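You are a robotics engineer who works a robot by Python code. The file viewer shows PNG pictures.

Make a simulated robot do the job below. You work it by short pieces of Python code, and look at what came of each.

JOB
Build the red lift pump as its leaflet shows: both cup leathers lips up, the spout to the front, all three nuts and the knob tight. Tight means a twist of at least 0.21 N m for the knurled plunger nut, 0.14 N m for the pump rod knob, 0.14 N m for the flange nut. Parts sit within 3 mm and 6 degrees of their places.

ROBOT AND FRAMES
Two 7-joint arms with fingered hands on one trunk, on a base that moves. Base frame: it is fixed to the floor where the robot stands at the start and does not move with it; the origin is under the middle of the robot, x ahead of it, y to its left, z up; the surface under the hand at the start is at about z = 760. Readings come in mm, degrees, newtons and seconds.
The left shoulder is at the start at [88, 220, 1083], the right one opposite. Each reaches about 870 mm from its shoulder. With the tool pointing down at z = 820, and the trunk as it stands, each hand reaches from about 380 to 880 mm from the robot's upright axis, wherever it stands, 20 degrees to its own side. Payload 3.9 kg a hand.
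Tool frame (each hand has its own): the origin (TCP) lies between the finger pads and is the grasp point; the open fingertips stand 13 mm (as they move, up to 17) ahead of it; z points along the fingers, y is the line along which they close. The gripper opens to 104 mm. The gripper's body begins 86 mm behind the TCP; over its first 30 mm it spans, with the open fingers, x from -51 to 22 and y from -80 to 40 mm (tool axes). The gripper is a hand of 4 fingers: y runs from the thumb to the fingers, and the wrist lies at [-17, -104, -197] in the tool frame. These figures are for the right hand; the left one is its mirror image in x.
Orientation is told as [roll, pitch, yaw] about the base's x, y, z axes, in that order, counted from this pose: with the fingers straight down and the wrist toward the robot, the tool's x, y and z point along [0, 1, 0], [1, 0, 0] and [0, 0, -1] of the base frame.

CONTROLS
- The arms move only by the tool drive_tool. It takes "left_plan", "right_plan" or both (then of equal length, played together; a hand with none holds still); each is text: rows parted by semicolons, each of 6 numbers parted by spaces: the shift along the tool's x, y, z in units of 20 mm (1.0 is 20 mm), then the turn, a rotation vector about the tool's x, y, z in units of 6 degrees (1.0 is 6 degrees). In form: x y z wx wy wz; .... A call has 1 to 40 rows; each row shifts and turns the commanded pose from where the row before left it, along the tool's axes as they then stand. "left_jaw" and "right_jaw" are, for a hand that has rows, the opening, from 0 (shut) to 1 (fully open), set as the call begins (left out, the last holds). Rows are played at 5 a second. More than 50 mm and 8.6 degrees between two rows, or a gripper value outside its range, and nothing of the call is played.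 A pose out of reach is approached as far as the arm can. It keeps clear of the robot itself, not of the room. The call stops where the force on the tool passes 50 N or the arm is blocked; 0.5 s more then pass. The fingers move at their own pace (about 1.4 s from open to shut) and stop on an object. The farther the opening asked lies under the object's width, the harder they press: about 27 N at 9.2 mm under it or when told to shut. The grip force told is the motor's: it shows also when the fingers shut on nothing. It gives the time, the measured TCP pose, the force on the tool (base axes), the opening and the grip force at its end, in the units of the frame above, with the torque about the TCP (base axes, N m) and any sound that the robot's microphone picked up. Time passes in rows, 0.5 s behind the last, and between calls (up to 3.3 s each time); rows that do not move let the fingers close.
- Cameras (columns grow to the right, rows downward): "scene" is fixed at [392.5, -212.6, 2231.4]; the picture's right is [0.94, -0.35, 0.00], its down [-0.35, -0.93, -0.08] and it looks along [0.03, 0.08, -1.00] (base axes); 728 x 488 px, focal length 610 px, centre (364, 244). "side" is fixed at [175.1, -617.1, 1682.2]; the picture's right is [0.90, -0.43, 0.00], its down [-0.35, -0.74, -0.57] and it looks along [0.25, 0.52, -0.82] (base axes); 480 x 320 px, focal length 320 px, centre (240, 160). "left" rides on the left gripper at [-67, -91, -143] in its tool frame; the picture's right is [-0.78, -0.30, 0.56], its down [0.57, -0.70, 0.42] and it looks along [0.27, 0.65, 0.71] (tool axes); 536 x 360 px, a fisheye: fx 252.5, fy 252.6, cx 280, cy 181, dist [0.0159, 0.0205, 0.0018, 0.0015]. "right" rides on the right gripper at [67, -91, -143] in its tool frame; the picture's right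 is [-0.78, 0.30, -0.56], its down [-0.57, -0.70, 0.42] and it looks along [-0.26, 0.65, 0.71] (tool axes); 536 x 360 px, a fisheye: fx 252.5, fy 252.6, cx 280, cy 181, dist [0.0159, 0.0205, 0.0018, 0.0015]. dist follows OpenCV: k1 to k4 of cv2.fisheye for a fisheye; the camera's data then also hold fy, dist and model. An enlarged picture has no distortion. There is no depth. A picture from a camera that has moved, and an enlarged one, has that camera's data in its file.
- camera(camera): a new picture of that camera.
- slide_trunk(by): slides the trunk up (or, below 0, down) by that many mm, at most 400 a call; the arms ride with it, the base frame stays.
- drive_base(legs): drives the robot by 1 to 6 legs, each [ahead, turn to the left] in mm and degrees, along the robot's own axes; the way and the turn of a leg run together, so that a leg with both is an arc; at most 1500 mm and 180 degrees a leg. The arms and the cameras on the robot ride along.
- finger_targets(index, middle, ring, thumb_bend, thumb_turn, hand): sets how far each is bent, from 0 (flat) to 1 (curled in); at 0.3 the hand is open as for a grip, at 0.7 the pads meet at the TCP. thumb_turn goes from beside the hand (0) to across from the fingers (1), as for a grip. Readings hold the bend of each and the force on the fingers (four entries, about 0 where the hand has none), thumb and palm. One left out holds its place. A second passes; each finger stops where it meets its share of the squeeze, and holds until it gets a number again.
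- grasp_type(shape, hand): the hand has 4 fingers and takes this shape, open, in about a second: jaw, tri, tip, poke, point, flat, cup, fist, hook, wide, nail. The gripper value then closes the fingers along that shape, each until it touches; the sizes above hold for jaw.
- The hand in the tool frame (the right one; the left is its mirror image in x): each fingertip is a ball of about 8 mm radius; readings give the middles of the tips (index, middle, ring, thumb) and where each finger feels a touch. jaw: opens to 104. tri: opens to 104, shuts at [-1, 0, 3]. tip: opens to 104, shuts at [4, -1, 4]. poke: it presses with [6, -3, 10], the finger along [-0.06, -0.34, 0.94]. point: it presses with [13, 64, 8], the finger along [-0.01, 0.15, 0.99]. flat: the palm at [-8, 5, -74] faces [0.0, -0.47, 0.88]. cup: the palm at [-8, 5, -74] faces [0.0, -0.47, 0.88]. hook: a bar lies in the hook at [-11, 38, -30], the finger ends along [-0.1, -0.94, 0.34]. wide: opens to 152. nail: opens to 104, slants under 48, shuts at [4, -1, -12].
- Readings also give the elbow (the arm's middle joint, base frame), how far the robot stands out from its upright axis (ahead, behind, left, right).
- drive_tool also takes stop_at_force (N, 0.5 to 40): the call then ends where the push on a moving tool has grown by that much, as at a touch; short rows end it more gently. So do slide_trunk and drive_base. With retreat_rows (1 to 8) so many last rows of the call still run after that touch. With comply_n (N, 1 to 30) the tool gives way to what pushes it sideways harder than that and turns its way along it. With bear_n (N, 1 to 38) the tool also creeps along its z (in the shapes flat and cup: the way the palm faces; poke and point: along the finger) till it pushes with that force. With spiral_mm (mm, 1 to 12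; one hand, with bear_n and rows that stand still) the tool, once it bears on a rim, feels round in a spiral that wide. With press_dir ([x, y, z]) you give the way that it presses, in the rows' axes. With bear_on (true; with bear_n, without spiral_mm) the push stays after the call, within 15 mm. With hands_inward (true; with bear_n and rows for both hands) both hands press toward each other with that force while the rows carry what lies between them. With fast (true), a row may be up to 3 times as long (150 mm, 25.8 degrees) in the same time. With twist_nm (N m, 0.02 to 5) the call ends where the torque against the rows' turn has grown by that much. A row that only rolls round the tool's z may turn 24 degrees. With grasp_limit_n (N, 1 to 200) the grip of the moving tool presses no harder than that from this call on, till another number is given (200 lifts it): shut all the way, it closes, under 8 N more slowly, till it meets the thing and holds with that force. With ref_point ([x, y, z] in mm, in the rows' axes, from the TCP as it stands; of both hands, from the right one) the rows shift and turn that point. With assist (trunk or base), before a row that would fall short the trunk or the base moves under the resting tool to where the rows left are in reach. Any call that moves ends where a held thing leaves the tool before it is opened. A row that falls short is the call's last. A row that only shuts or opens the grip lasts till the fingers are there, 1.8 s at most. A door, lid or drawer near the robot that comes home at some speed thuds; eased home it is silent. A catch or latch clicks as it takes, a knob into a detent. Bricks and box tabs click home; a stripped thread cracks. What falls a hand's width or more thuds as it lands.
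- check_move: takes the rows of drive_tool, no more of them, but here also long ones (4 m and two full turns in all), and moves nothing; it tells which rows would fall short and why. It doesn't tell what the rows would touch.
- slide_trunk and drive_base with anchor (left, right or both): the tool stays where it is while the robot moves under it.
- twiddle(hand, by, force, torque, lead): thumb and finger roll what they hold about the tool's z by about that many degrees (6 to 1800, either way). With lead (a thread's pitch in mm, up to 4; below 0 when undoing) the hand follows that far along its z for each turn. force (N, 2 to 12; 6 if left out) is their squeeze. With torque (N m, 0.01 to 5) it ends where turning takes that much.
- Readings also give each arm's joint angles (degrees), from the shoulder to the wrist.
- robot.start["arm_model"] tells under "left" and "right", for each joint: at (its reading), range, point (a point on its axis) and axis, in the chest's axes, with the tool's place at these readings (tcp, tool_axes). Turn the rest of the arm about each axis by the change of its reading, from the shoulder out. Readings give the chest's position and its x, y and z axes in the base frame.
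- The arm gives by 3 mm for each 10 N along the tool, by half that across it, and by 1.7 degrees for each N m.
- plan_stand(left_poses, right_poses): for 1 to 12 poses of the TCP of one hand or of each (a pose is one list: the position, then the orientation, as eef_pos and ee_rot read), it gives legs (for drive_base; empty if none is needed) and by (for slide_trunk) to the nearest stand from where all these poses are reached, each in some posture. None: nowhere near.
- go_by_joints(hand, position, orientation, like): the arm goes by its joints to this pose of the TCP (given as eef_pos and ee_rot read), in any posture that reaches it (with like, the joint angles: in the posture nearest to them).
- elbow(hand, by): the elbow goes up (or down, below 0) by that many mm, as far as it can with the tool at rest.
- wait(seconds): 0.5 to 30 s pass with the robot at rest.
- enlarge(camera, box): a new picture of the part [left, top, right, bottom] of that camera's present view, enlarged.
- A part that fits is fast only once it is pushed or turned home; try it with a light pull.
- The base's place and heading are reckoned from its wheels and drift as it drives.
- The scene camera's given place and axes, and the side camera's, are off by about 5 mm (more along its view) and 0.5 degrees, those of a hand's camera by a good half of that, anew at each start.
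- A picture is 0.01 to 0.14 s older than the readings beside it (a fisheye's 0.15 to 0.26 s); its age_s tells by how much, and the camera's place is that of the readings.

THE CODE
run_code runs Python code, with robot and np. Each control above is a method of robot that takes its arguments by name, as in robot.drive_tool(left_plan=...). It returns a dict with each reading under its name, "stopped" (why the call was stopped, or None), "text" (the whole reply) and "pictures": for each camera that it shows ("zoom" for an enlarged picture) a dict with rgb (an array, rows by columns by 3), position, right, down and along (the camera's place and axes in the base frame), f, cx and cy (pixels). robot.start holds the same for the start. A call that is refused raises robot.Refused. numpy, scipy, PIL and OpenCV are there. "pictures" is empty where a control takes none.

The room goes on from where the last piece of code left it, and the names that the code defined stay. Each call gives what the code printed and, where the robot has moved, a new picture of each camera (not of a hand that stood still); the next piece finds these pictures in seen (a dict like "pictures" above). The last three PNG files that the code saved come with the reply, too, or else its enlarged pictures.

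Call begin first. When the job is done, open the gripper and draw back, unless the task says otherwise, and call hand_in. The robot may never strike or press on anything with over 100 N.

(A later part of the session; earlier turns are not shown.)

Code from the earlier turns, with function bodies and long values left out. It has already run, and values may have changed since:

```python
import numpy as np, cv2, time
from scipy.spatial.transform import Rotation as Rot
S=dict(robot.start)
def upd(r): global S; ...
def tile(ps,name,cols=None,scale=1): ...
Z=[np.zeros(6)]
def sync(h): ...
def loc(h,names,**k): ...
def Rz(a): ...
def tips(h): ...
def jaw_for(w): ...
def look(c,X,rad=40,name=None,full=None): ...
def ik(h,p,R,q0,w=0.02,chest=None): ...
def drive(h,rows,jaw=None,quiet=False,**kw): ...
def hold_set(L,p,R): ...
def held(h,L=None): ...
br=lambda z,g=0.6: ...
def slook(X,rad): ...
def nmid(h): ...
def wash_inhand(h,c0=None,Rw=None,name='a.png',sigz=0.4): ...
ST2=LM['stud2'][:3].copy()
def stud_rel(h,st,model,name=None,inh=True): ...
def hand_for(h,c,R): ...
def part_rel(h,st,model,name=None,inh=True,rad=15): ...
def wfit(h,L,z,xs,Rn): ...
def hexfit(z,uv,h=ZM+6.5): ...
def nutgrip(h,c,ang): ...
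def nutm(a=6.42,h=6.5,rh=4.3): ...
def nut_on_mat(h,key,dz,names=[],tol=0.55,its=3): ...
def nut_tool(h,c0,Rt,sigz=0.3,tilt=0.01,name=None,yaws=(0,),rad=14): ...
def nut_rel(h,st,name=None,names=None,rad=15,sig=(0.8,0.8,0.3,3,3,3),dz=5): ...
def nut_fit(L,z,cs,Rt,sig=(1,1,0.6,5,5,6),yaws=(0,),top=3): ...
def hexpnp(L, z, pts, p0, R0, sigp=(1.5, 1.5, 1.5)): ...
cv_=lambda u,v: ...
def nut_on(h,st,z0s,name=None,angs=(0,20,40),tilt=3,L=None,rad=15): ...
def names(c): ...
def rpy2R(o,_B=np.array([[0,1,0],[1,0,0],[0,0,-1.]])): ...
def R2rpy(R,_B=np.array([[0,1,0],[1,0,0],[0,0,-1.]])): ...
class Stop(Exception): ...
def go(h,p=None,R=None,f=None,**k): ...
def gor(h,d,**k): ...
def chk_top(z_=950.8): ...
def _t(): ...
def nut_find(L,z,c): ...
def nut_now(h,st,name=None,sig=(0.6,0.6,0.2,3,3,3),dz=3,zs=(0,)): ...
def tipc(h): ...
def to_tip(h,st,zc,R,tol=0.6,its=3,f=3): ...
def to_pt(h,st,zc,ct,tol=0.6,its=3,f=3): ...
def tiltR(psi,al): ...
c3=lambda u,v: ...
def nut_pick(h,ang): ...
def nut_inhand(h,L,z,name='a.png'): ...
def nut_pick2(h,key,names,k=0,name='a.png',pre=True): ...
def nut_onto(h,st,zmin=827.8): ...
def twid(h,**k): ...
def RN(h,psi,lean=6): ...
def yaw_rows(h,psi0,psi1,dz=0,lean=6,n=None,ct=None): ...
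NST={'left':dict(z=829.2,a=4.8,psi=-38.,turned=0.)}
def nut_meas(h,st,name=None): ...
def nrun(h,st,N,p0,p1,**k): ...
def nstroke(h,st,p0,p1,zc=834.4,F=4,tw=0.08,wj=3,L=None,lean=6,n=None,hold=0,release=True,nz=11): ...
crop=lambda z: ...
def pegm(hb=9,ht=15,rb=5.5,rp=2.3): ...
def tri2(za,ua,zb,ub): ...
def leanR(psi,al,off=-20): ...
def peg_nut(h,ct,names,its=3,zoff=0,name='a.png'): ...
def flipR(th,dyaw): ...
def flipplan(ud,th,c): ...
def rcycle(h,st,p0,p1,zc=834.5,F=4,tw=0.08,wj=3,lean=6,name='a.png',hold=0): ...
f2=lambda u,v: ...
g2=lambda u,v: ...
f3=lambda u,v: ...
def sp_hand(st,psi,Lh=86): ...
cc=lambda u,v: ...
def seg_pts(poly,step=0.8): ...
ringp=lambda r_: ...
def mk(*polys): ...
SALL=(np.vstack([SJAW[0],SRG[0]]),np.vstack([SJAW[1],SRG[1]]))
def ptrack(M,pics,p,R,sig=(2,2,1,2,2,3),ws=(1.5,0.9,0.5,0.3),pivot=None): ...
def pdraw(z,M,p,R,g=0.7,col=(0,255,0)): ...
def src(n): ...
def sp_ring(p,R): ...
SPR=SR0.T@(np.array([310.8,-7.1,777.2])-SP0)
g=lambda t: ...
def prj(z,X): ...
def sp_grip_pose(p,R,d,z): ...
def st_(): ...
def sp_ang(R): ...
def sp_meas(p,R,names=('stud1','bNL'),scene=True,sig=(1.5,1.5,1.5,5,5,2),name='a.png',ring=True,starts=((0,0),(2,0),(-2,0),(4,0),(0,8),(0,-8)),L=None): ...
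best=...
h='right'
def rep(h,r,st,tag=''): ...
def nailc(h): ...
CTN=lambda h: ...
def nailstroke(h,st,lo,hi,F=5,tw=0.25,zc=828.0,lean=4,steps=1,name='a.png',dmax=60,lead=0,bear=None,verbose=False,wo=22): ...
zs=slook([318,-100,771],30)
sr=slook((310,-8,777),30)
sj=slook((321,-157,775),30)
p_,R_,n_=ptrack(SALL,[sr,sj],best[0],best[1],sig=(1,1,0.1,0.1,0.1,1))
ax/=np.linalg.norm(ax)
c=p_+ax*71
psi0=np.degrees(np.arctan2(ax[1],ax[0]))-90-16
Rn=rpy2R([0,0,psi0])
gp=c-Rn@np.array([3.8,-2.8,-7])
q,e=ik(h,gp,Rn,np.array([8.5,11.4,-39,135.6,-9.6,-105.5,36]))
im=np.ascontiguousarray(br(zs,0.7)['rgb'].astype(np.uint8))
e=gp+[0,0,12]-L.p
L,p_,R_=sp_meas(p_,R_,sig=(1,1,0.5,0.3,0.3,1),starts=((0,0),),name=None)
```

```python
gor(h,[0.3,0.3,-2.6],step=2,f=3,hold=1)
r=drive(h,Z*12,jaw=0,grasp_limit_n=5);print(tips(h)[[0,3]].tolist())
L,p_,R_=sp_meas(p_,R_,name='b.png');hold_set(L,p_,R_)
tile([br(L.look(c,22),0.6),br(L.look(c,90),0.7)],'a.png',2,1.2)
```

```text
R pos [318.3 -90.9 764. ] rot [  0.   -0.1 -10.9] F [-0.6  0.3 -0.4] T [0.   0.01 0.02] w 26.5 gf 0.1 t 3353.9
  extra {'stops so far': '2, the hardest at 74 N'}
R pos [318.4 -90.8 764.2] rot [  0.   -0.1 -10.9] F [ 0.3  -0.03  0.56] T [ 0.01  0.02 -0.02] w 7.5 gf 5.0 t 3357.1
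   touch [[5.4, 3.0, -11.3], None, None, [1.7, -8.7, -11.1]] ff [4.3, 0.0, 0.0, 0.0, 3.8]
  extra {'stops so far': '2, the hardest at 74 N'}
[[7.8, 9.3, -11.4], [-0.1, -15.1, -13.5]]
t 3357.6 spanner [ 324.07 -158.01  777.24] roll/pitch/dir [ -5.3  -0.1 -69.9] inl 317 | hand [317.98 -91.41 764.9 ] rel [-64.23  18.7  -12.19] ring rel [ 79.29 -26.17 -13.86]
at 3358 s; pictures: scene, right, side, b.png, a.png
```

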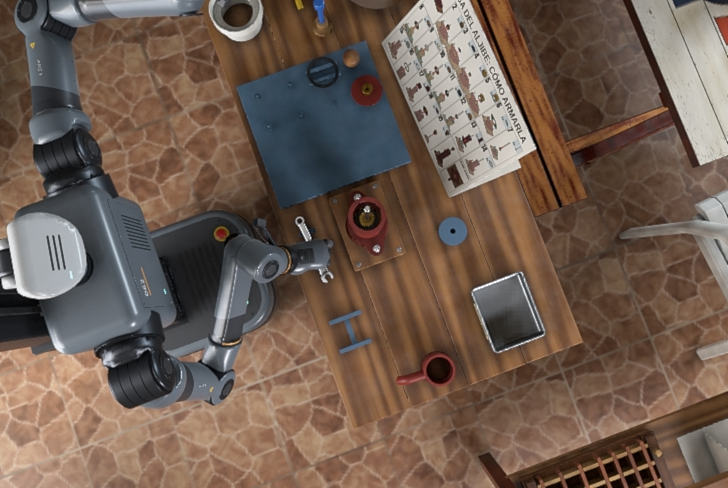

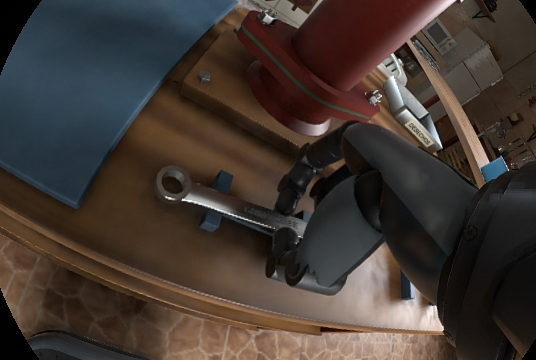

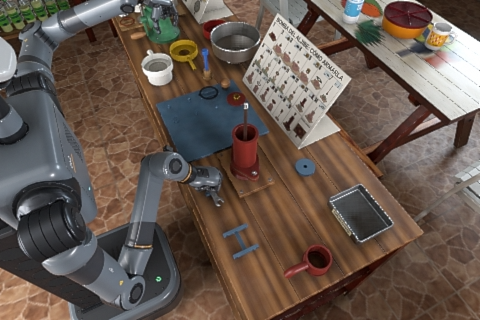

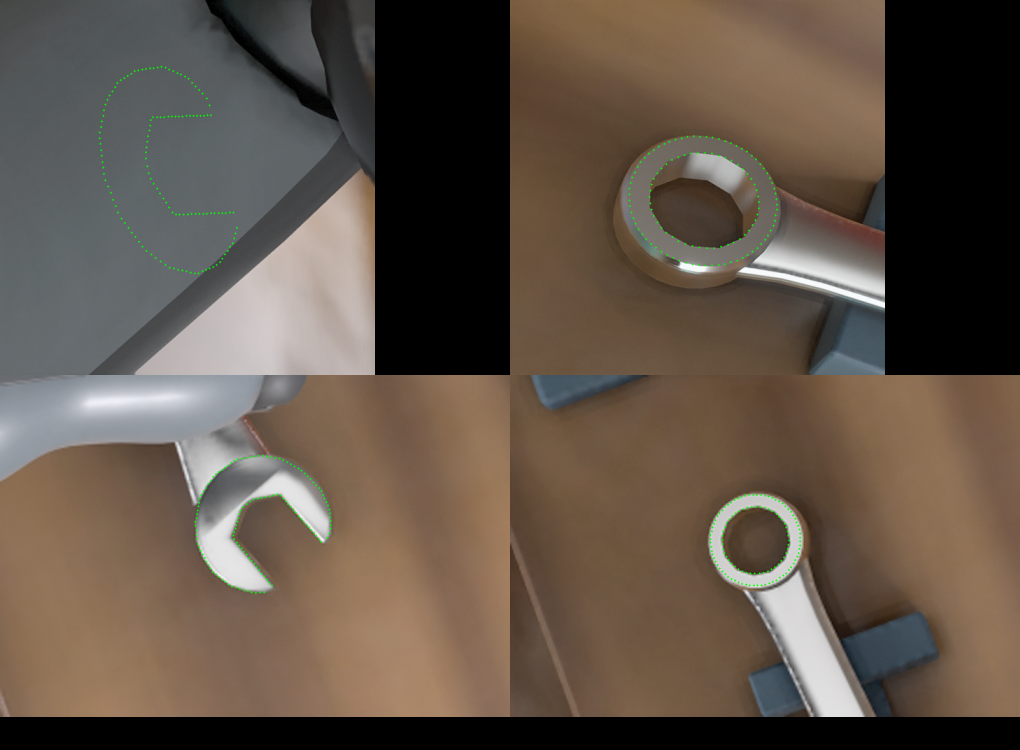

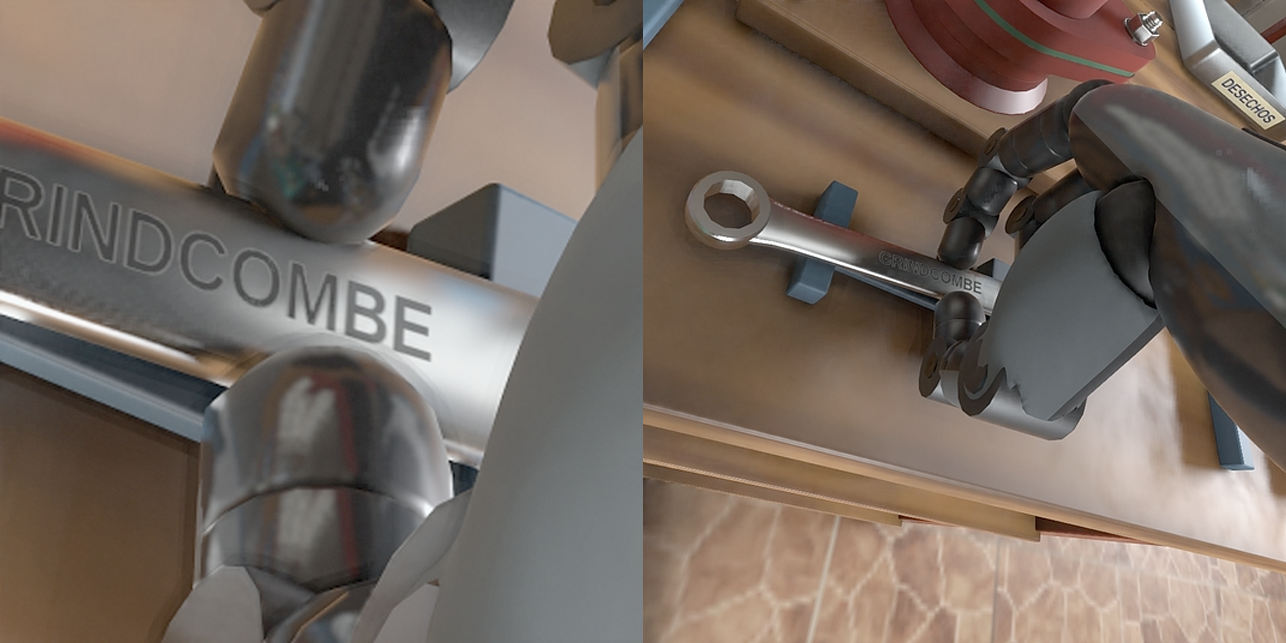

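```python
def sp_meas(p,R,names=('stud1','bNL'),scene=True,sig=(1.5,1.5,1.5,5,5,2),name='a.png',ring=True,starts=((0,0),(2,0),(-2,0),(4,0),(-4,0),(0,8),(0,-8)),L=None,jawcam=False,extra=()):
    L=L or loc(h,list(names),verbose=False)
    pics=([L.look(p,22)] if jawcam else [])+[L.look(sp_ring(p,R),24)]
    if scene: pics+=[slook(p,25)]+([slook(sp_ring(p,R),25)] if ring else [])
    pics+=list(extra)
    ax=R@np.r_[SPR[:2],0];ax/=np.linalg.norm(ax);side=np.cross(ax,R[:,2]);c=p+ax*71-R[:,2]*3
    res=[]
    for dp,dr in starts:
        D=Rot.from_rotvec(np.radians(side*dp+ax*dr)).as_matrix()
        res.append(ptrack(SALL,pics,c+D@(p-c),D@R,sig=sig,ws=(2,1.2,0.8,0.5,0.3),pivot=c))
    p2,R2,n=max(res,key=lambda x:x[2])
    t=ptrack(SALL,pics,p2,R2,sig=sig,ws=(0.8,0.5,0.3),pivot=c)
    if t[2]>=n-5: p2,R2,n=t
    print('t',S['clock'],'spanner',p2,'roll/pitch/dir',sp_ang(R2),'inl',n,'| hand',L.p,'rel',L.R.T@(p2-L.p),'ring rel',L.R.T@(sp_ring(p2,R2)-L.p))
    if name: tile([pdraw(z,SALL,p2,R2) for z in pics],name,len(pics),0.65)
    return L,p2,R2
gor(h,(0,0,5),step=2.5,hold=1)
L,p_,R_=sp_meas(*held(h),sig=(1.5,1.5,0.7,5,5,2));hold_set(L,p_,R_)
upd(robot.wait(seconds=4));st_()
L,p_,R_=sp_meas(*held(h),name='b.png',sig=(1.5,1.5,0.7,5,5,2));hold_set(L,p_,R_)
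tile([br(L.look(c,22),0.6),br(L.look(c,90),0.7)],'c.png',2,1.0)
```

```text
R pos [317.9 -90.4 769. ] rot [  0.    0.  -10.9] F [ 1.2 -0.5 -0.9] T [0.03 0.01 0.03] w 6.2 gf 5.6 t 3358.2
   touch [[5.6, 1.6, -9.7], None, None, [4.1, -9.9, -4.2]] ff [3.8, 0.0, 0.1, 0.1, 4.3]
  extra {'stops so far': '2, the hardest at 74 N'}
t 3358.7 spanner [ 320.88 -157.82  783.15] roll/pitch/dir [-22.4  -1.8 -72.1] inl 295 | hand [317.95 -91.42 769.32] rel [-64.66  15.51 -13.67] ring rel [ 79.71 -26.51 -10.98]
3362.7 w 4.9 gf 5.5 ff [4.5, 0.0, 0.0, 0.0, 4.8, 0.0] 
   touch [[5.7, 3.2, -9.6], None, None, [5.2, -9.8, -3.5]] 
   tips [[7.1, 7.9, -11.9], [-11.1, -2.5, -54.3], [0.4, -14.1, -13.2]]
t 3363.2 spanner [ 323.2  -158.47  781.06] roll/pitch/dir [-20.2  -1.  -70.6] inl 302 | hand [317.94 -91.38 769.28] rel [-64.89  17.94 -11.62] ring rel [ 78.53 -27.28 -10.92]
at 3363 s; pictures: scene, right, side, a.png, b.png, c.png
```

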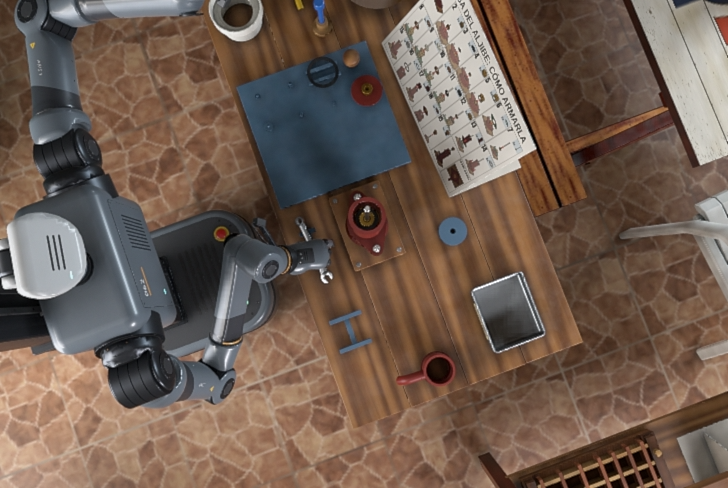

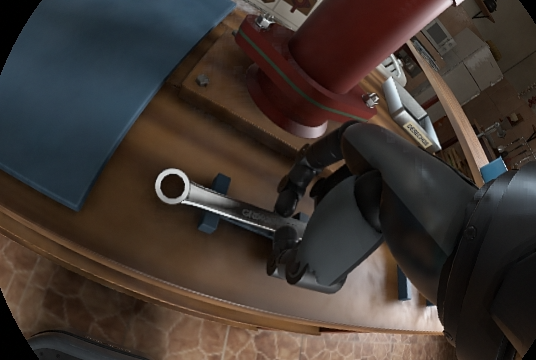

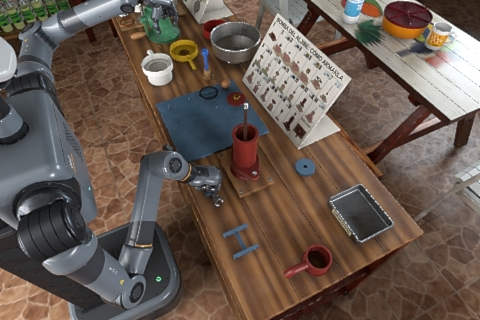

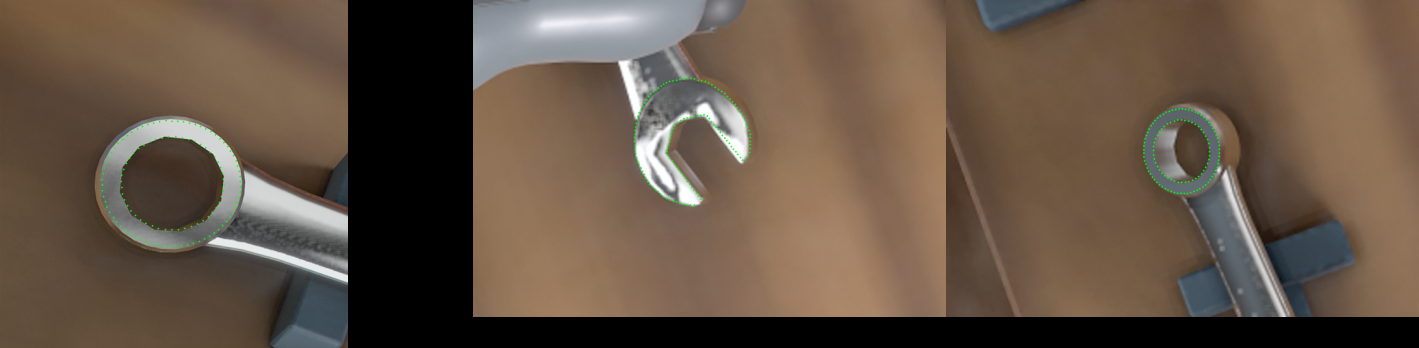

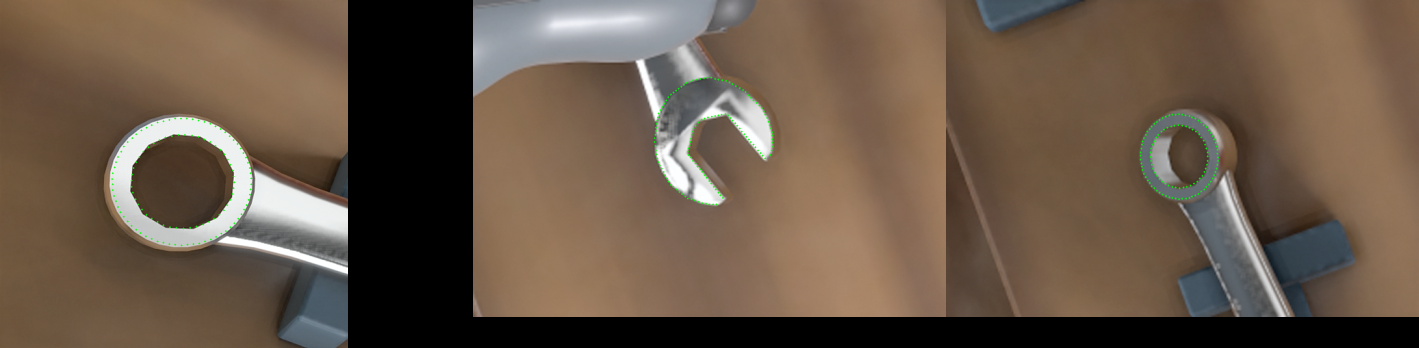

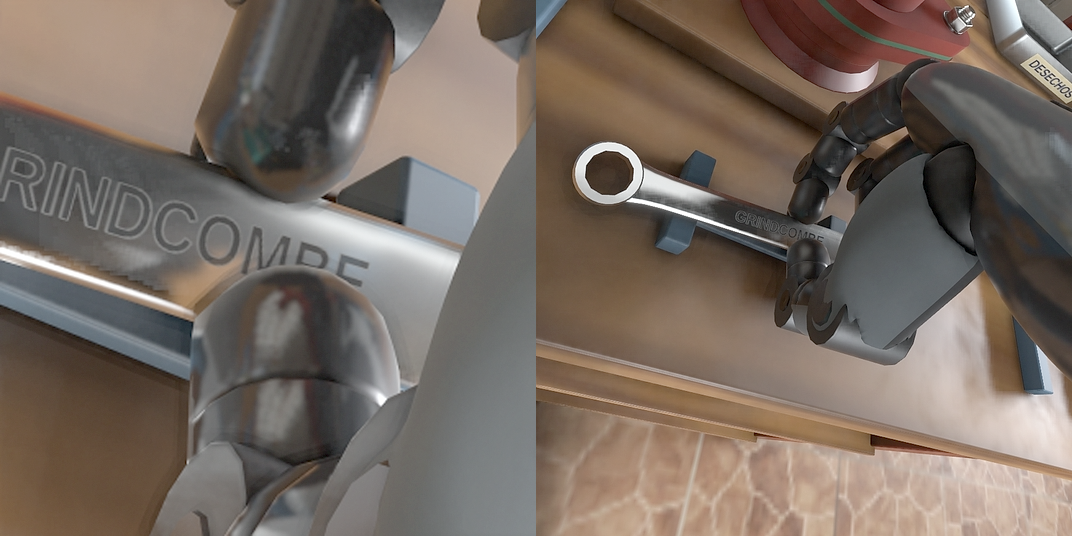

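```python
gor(h,(0,0,4),step=2,hold=1)
L,p_,R_=sp_meas(*held(h),sig=(1.5,1.5,0.7,5,5,2));hold_set(L,p_,R_)
upd(robot.wait(seconds=5));st_()
L,p_,R_=sp_meas(*held(h),name='b.png',sig=(1.5,1.5,0.7,5,5,2));hold_set(L,p_,R_)
tile([br(L.look(c,22),0.6),br(L.look(c,90),0.7),br(look('side',c+[0,-20,0],70),0.7)],'c.png',3,0.9)
```

```text
R pos [317.1 -90.6 771.7] rot [  0.   -0.1 -10.9] F [-0.4 -0.1  0.2] T [ 0.   -0.02  0.01] w 4.9 gf 5.1 t 3363.9
   touch [[6.3, 3.2, -7.8], None, None, [3.3, -9.1, -3.8]] ff [4.4, 0.0, 0.0, 0.0, 4.7]
  extra {'stops so far': '2, the hardest at 74 N'}
t 3364.4 spanner [ 323.3  -158.54  777.68] roll/pitch/dir [-19.6   5.  -69.1] inl 230 | hand [318.39 -91.09 772.67] rel [-65.27  17.71  -4.99] ring rel [ 76.16 -31.22 -19.85]
3369.4 w 5.1 gf 5.2 ff [4.9, 0.0, 0.0, 0.0, 5.0, 0.0] 
   touch [[6.5, 3.1, -10.3], None, None, [4.2, -8.9, -3.9]] 
   tips [[7.1, 7.9, -11.9], [-11.1, -2.5, -54.3], [0.4, -14.1, -13.2]]
t 3369.9 spanner [ 326.06 -157.42  775.03] roll/pitch/dir [-20.4   6.2 -68.8] inl 315 | hand [318.4  -91.14 772.66] rel [-63.6   20.18  -2.33] ring rel [ 77.13 -29.73 -20.24]
at 3370 s; pictures: scene, right, side, a.png, b.png, c.png
```

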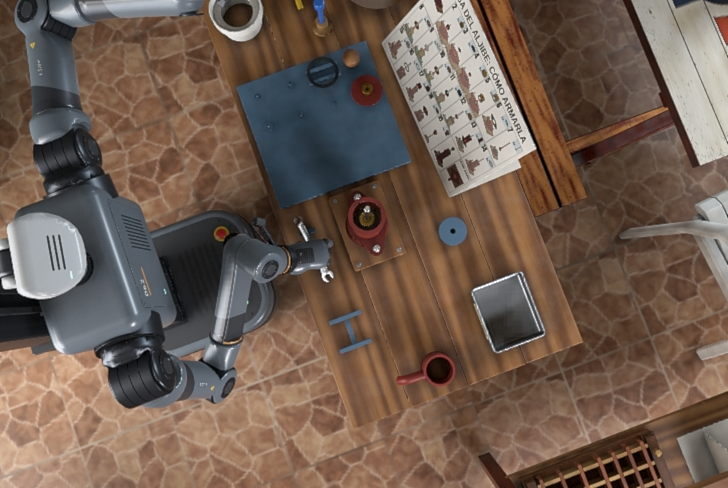

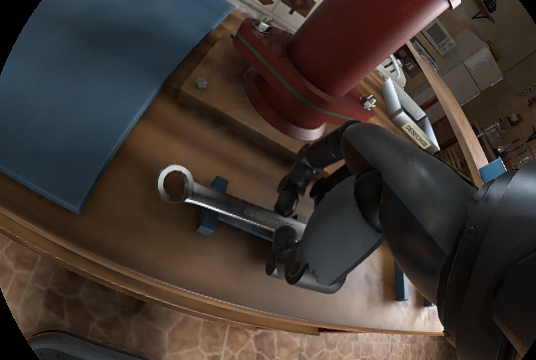

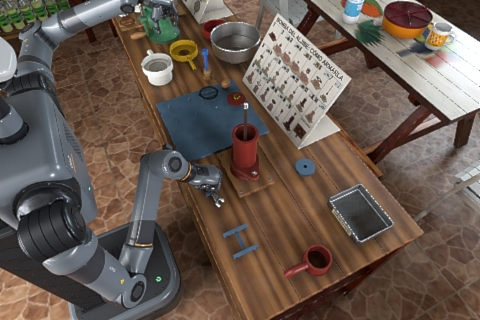

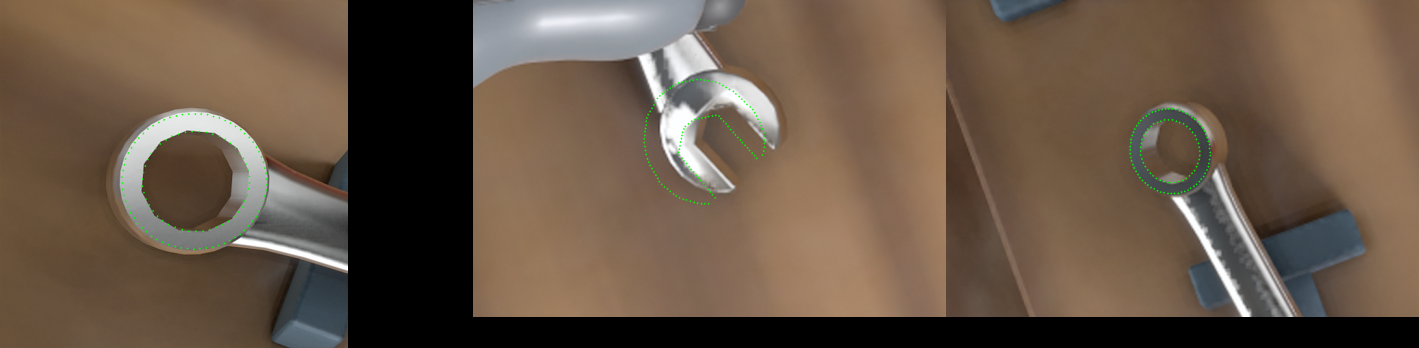

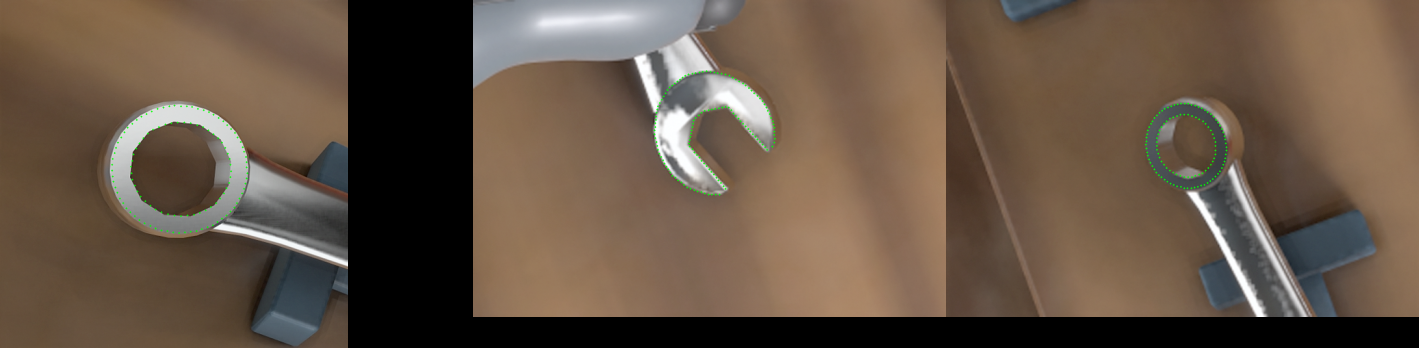

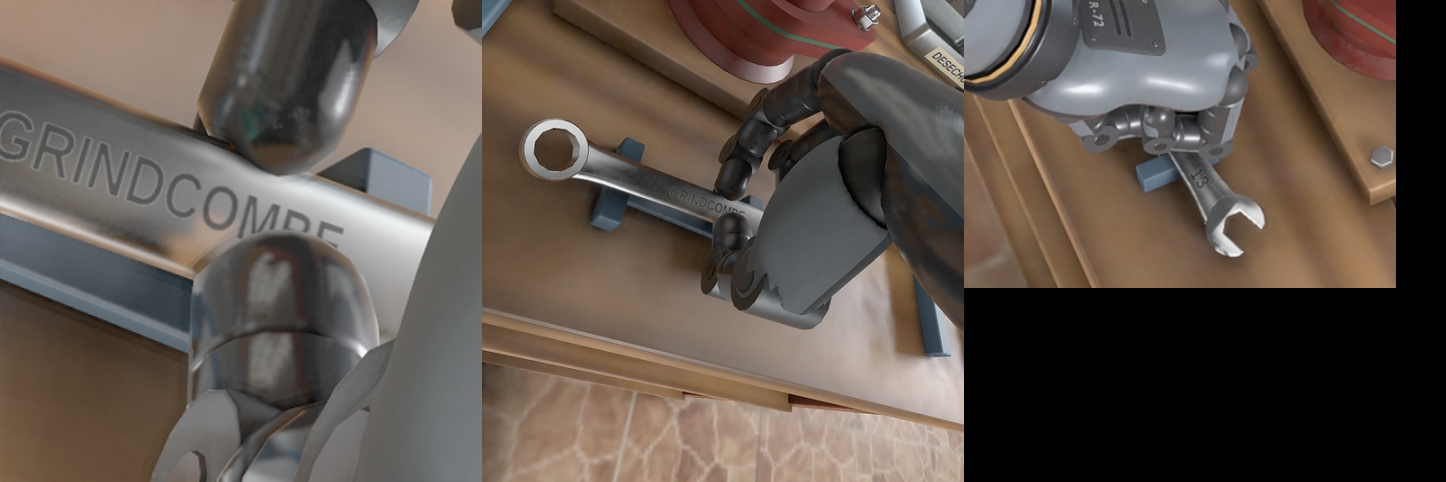

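```python
def sp_down():
    gor(h,(0,0,767-S[h+'_eef_pos'][2]),step=2,hold=1,f=3)
    r=drive(h,Z*3,jaw=jaw_for(13),grasp_limit_n=200,quiet=True);r=drive(h,Z*3,jaw=jaw_for(24),quiet=True)
def sp_flat(p,R):
    sr=slook(sp_ring(p,R),30);sj=slook(p,30);res=[];a=np.degrees(np.arctan2(R[1,0],R[0,0]))
    for dx,da in((0,0),(2,0),(-2,0),(2,2),(-2,-2),(0,2),(0,-2),(-4,-2),(4,2)):
        res.append(ptrack(SALL,[sr,sj],np.r_[p[0]+dx,p[1],775.7],Rz(a+da),sig=(3,3,0.1,0.1,0.1,3),ws=(2.5,1.5,0.9,0.5,0.3)))
    p,R,n=max(res,key=lambda x:x[2]);print('flat',p,sp_ang(R),n);return p,R
def sp_regrip(p,R,d,z,F=5,skew=16):
    ax=R@np.r_[SPR[:2],0];ax/=np.linalg.norm(ax);c=p+ax*d
    Rn=rpy2R([0,0,np.degrees(np.arctan2(ax[1],ax[0]))-90-skew]);gp=c-Rn@np.array([4.5,-3.0,0]);gp[2]=z
    go(h,gp+[0,0,1.5],Rn,step=3,hold=1,f=3)
    L=loc(h,['stud1','bNL'],verbose=False);gor(h,(gp-L.p)*0.9,step=2,hold=1,f=3)
    L=loc(h,['stud1','bNL'],verbose=False);print('at',L.p-gp)
    r=drive(h,Z*12,jaw=0,grasp_limit_n=F);return c
sp_down();p_,R_=sp_flat(p_,R_)
c=sp_regrip(p_,R_,65,767.6)
L,p_,R_=sp_meas(p_,R_,sig=(1.5,1.5,0.7,5,5,2));hold_set(L,p_,R_)
gor(h,(0,0,5),step=2.5,hold=1)
L,p_,R_=sp_meas(*held(h),sig=(1.5,1.5,0.7,5,5,2));hold_set(L,p_,R_)
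upd(robot.wait(seconds=4));st_()
L,p_,R_=sp_meas(*held(h),name='b.png',sig=(1.5,1.5,0.7,5,5,2));hold_set(L,p_,R_)
tile([br(L.look(c,22),0.6),br(L.look(c,90),0.7),br(look('side',c+[0,-20,0],70),0.7)],'c.png',3,0.9)
```

```text
R pos [316.9 -91.  769. ] rot [  0.   -0.1 -10.9] F [ 0.5 -0.7  0.6] T [ 0.02  0.01 -0.03] w 5.4 gf 4.6 t 3371.0
   touch [[7.1, 3.3, -10.5], None, None, [5.4, -8.6, -4.3]] ff [6.0, 0.1, 0.0, 0.0, 5.2]
  extra {'stops so far': '2, the hardest at 74 N'}
flat [ 322.74 -157.97  775.7 ] [  0.    0.  -71.2] 214
R pos [319.  -98.  767.5] rot [  0.   -0.1 -10.9] F [0.1 0.3 0.1] T [-0.01  0.01 -0.02] w 23.9 gf 0.0 t 3375.0
  extra {'stops so far': '2, the hardest at 74 N'}
R pos [319.  -98.6 768.5] rot [  0.   -0.1 -10.9] F [ 0.6 -0.6  0.5] T [-0.02  0.01  0.01] w 23.9 gf 0.1 t 3376.1
  extra {'stops so far': '2, the hardest at 74 N'}
at [-0.52 -0.58  0.55]
R pos [319.2 -99.2 768.7] rot [  0.   -0.1 -10.9] F [-0.35 -0.03  1.64] T [-0.01  0.03  0.02] w 6.3 gf 4.9 t 3380.1
   touch [[3.4, 2.2, -4.9], None, None, [2.3, -12.2, -6.5]] ff [4.4, 0.0, 0.1, 0.0, 5.8]
  extra {'stops so far': '2, the hardest at 74 N'}
t 3380.6 spanner [ 322.65 -157.71  774.37] roll/pitch/dir [ -5.5   1.  -71.3] inl 205 | hand [318.68 -98.74 769.2 ] rel [-57.15  15.08  -5.07] ring rel [ 87.38 -26.24  -9.58]
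R pos [317.3 -97.3 771.3] rot [  0.   -0.1 -10.9] F [ 0.5  0.1 -1.4] T [-0.01 -0.05  0.02] w 5.2 gf 5.1 t 3381.4
   touch [[2.1, 1.3, -4.8], None, None, [2.1, -12.7, -3.5]] ff [3.8, 0.1, 0.0, 0.0, 4.2]
  extra {'stops so far': '2, the hardest at 74 N'}
t 3381.9 spanner [ 321.5  -157.22  774.5 ] roll/pitch/dir [ -3.9   3.3 -71.1] inl 176 | hand [319.01 -98.59 772.92] rel [-57.1   13.56  -1.44] ring rel [ 87.04 -27.98 -12.22]
3385.9 w 5.2 gf 4.9 ff [3.9, 0.0, 0.0, 0.0, 4.2, 0.0] 
   touch [[2.1, 0.9, -4.9], None, None, [1.8, -13.4, -4.2]] 
   tips [[7.3, 6.0, -11.7], [-11.3, -3.2, -55.6], [-0.1, -18.4, -12.8]]
t 3386.4 spanner [ 324.07 -157.18  776.15] roll/pitch/dir [ -4.    2.6 -70.1] inl 177 | hand [318.99 -98.68 772.81] rel [-56.49  16.08  -3.18] ring rel [ 87.02 -27.97 -12.19]
at 3386 s; pictures: scene, right, side, a.png, b.png, c.png
```

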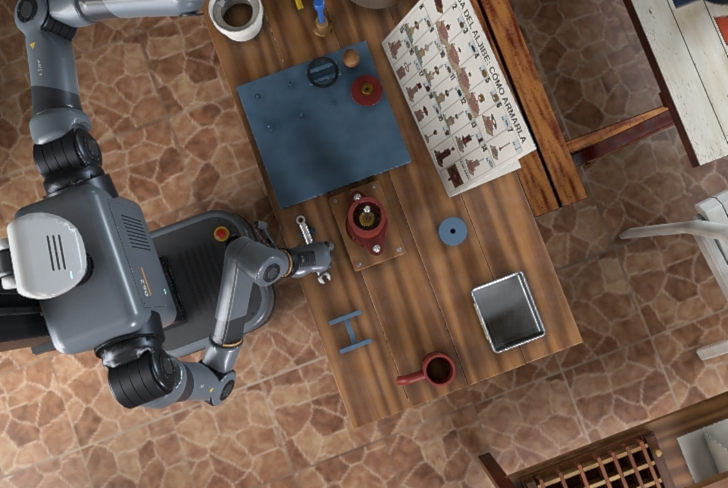

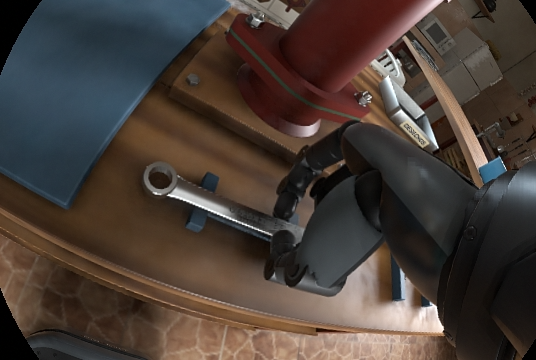

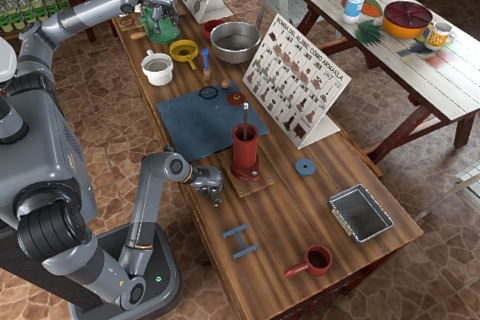

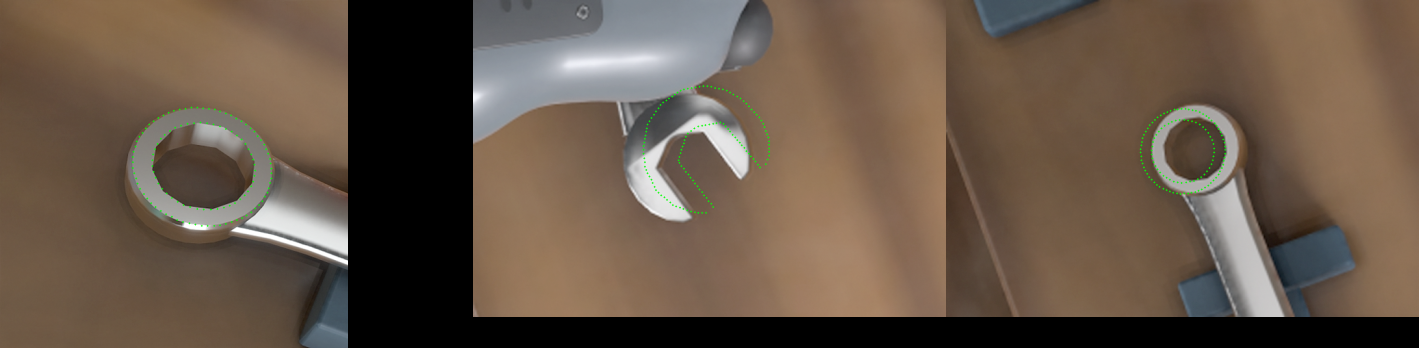

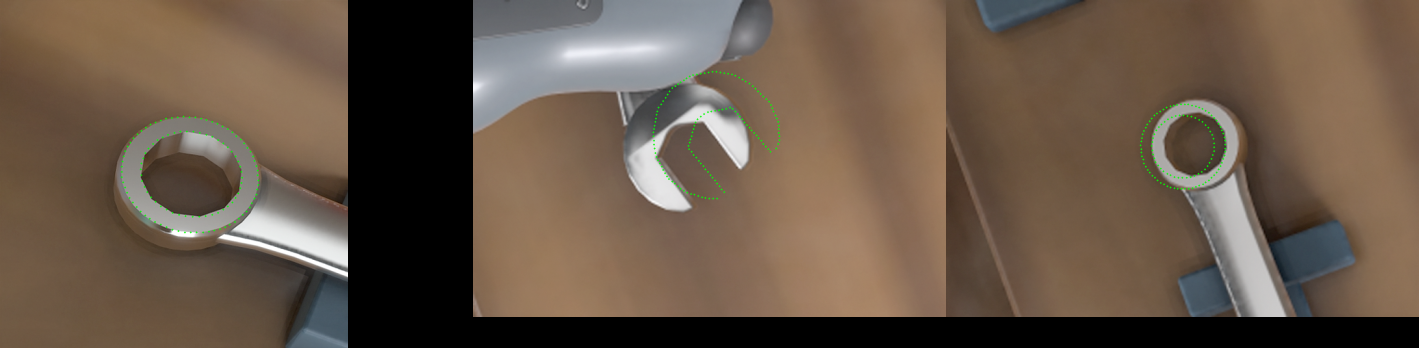

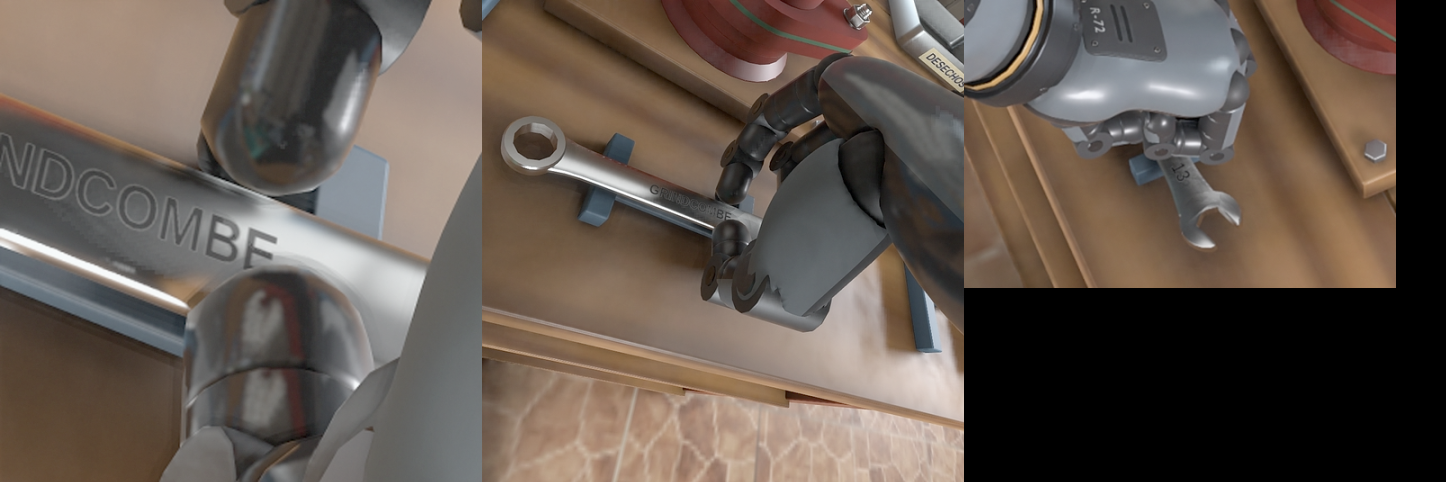

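```python
def sp_meas(p,R,names=('stud1','bNL'),sig=(1.5,1.5,0.7,5,4,2),name='a.png',ring=True,L=None,extra=(),d=65,wide=True,jaw=True):
    L=L or loc(h,list(names),verbose=False)
    pics=[L.look(sp_ring(p,R),26)]+([slook(p,25)] if jaw else [])+([slook(sp_ring(p,R),25)] if ring else [])+list(extra)
    def step(p,R,starts,ws):
        ax=R@np.r_[SPR[:2],0];ax/=np.linalg.norm(ax);side=np.cross(ax,R[:,2]);c=p+ax*d-R[:,2]*3;res=[]
        for dp,dr,dy,ds,dl in starts:
            D=Rot.from_rotvec(np.radians(side*dp+ax*dr+R[:,2]*dy)).as_matrix();t=side*ds+ax*dl
            res.append(ptrack(SALL,pics,c+t+D@(p-c),D@R,sig=sig,ws=ws,pivot=c+t))
        return max(res,key=lambda x:x[2])
    st0=[(0,0,0,0,0)]
    best=step(p,R,st0,(2,1.2,0.8,0.5,0.3))
    if wide:
      for it in range(3):
        cand=[(a,0,0,0,0) for a in(2,-2)]+[(0,a,0,0,0) for a in(7,-7)]+[(0,0,a,0,0) for a in(2.5,-2.5)]+[(0,0,a,b,0) for a,b in((1.2,2),(-1.2,-2),(1.2,-2),(-1.2,2),(2.5,4),(-2.5,-4),(2.5,-4),(-2.5,4))]
        t=step(best[0],best[1],cand,(2,1.2,0.7,0.35))
        if t[2]>best[2]+6: best=t
        else: break
    t=step(best[0],best[1],st0,(0.8,0.5,0.3))
    if t[2]>=best[2]-5: best=t
    p2,R2,n=best
    print('t',S['clock'],'spanner',p2,'roll/pitch/dir',sp_ang(R2),'inl',n,'| hand',L.p,'rel',L.R.T@(p2-L.p),'ring rel',L.R.T@(sp_ring(p2,R2)-L.p))
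    if name: tile([pdraw(z,SALL,p2,R2) for z in pics],name,len(pics),0.65)
    return L,p2,R2
import time;t0=time.time()
L,p_,R_=sp_meas(p_+[-4,-1,2],Rz(-2.5)@R_);hold_set(L,p_,R_);print(time.time()-t0)
gor(h,(0,0,6),step=3,hold=1)
upd(robot.wait(seconds=5));st_()
L,p_,R_=sp_meas(*held(h),name='b.png');hold_set(L,p_,R_)
```

```text
t 3386.4 spanner [ 316.79 -157.83  783.19] roll/pitch/dir [ -7.8  -1.8 -73.9] inl 310 | hand [318.98 -98.63 772.79] rel [-58.56   9.09 -10.25] ring rel [ 87.73 -25.66  -7.71]
118.30789041519165
R pos [319.5 -97.5 777.5] rot [  0.   -0.1 -10.9] F [-0.3 -0.6 -0.4] T [ 0.03 -0.01  0.02] w 5.2 gf 4.5 t 3387.3
   touch [[2.3, 1.6, -4.6], None, None, [1.4, -12.9, -3.8]] ff [3.9, 0.0, 0.1, 0.1, 4.2]
  extra {'stops so far': '2, the hardest at 74 N'}
3392.3 w 4.8 gf 5.1 ff [4.2, 0.1, 0.1, 0.1, 4.1, 0.0] 
   touch [[2.1, 3.3, -3.8], None, None, [-0.5, -11.8, -5.5]] 
   tips [[8.0, 6.7, -10.4], [-11.3, -3.2, -55.6], [1.1, -16.7, -12.1]]
t 3392.8 spanner [ 316.   -155.96  795.79] roll/pitch/dir [ -2.6  -8.7 -75.6] inl 288 | hand [319.46 -98.   779.21] rel [-57.59   7.61 -16.49] ring rel [ 88.44 -21.6    4.42]
at 3393 s; pictures: scene, right, side, a.png, b.png
```

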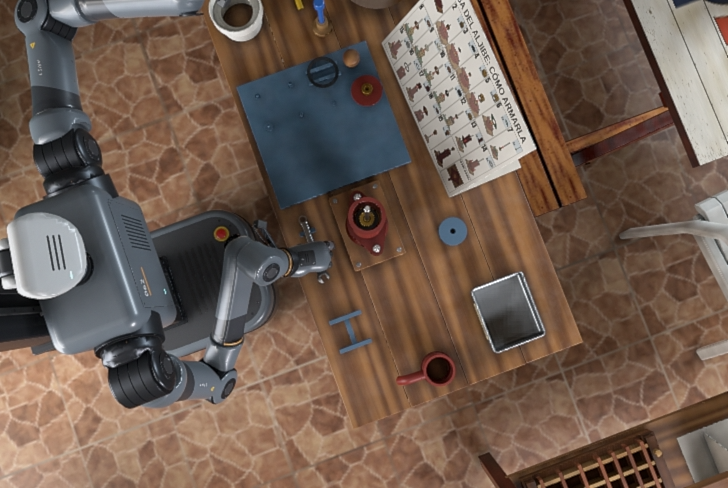

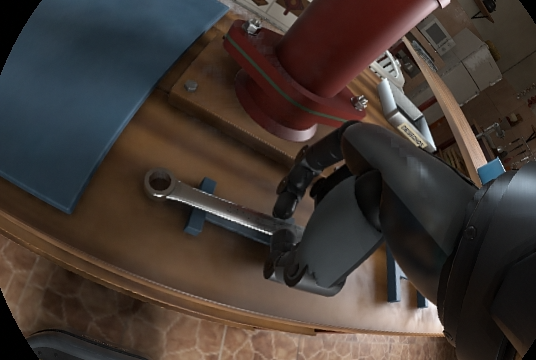

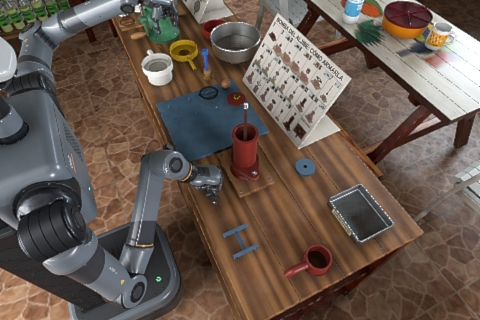

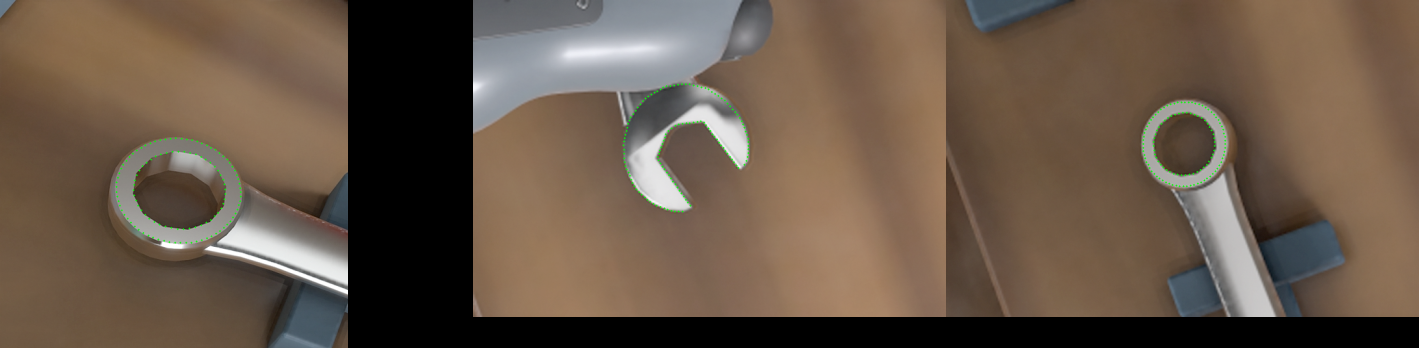

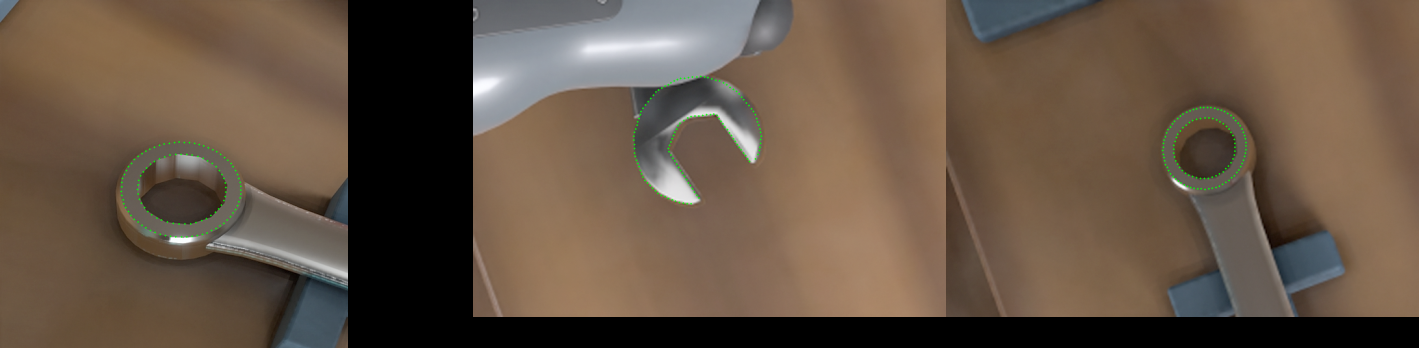

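```python
gor(h,(0,0,-7.5),step=3,hold=1)
print(S[h+'_bend'],tips(h))
for b in(0.92,0.86):
    r=robot.finger_targets(ring=b,hand=h);upd(r);print(b,r[h+'_bend'],r[h+'_finger forces'],r[h+'_gripper_width'],r.get(h+'_touch'),'\n',tips(h).tolist())
tile([br(look('right',c,90),0.7),br(look('side',c+[0,-20,0],70),0.7)],'c.png',3,1.2)
```

```text
R pos [317.9 -97.4 770.4] rot [  0.   -0.1 -10.9] F [ 0.6 -1.  -0.4] T [ 0.02 -0.01  0.  ] w 4.6 gf 4.8 t 3393.7
   touch [[2.6, 2.0, -4.8], None, None, [-0.3, -12.2, -5.0]] ff [4.4, 0.0, 0.0, 0.1, 4.1]
  extra {'stops so far': '2, the hardest at 74 N'}
[0.75, 1.0, 1.0, 0.5, 1.0] [[  8.3   6.5 -10.9]
 [-11.3  -3.2 -55.6]
 [-30.4  -5.2 -62.5]
 [  1.1 -16.7 -12.1]]
0.92 [0.75, 1.0, 0.98, 0.5, 1.0] [4.2, 0.1, 0.0, 0.0, 4.2, 0.0] 9.8 [[1.9, 0.9, -4.1], None, None, [2.0, -12.5, -3.8]] 
 [[8.3, 6.5, -10.9], [-11.3, -3.2, -55.6], [-30.3, -5.4, -59.2], [0.0, -18.2, -13.4]]
0.86 [0.75, 1.0, 0.96, 0.5, 1.0] [4.2, 0.1, 0.0, 0.0, 4.1, 0.0] 9.8 [[2.8, 0.8, -4.1], None, None, [1.3, -11.9, -4.8]] 
 [[8.3, 6.5, -10.9], [-11.3, -3.2, -55.6], [-29.5, -4.3, -56.0], [0.0, -18.2, -13.4]]
at 3396 s; pictures: scene, right, side, c.png
```

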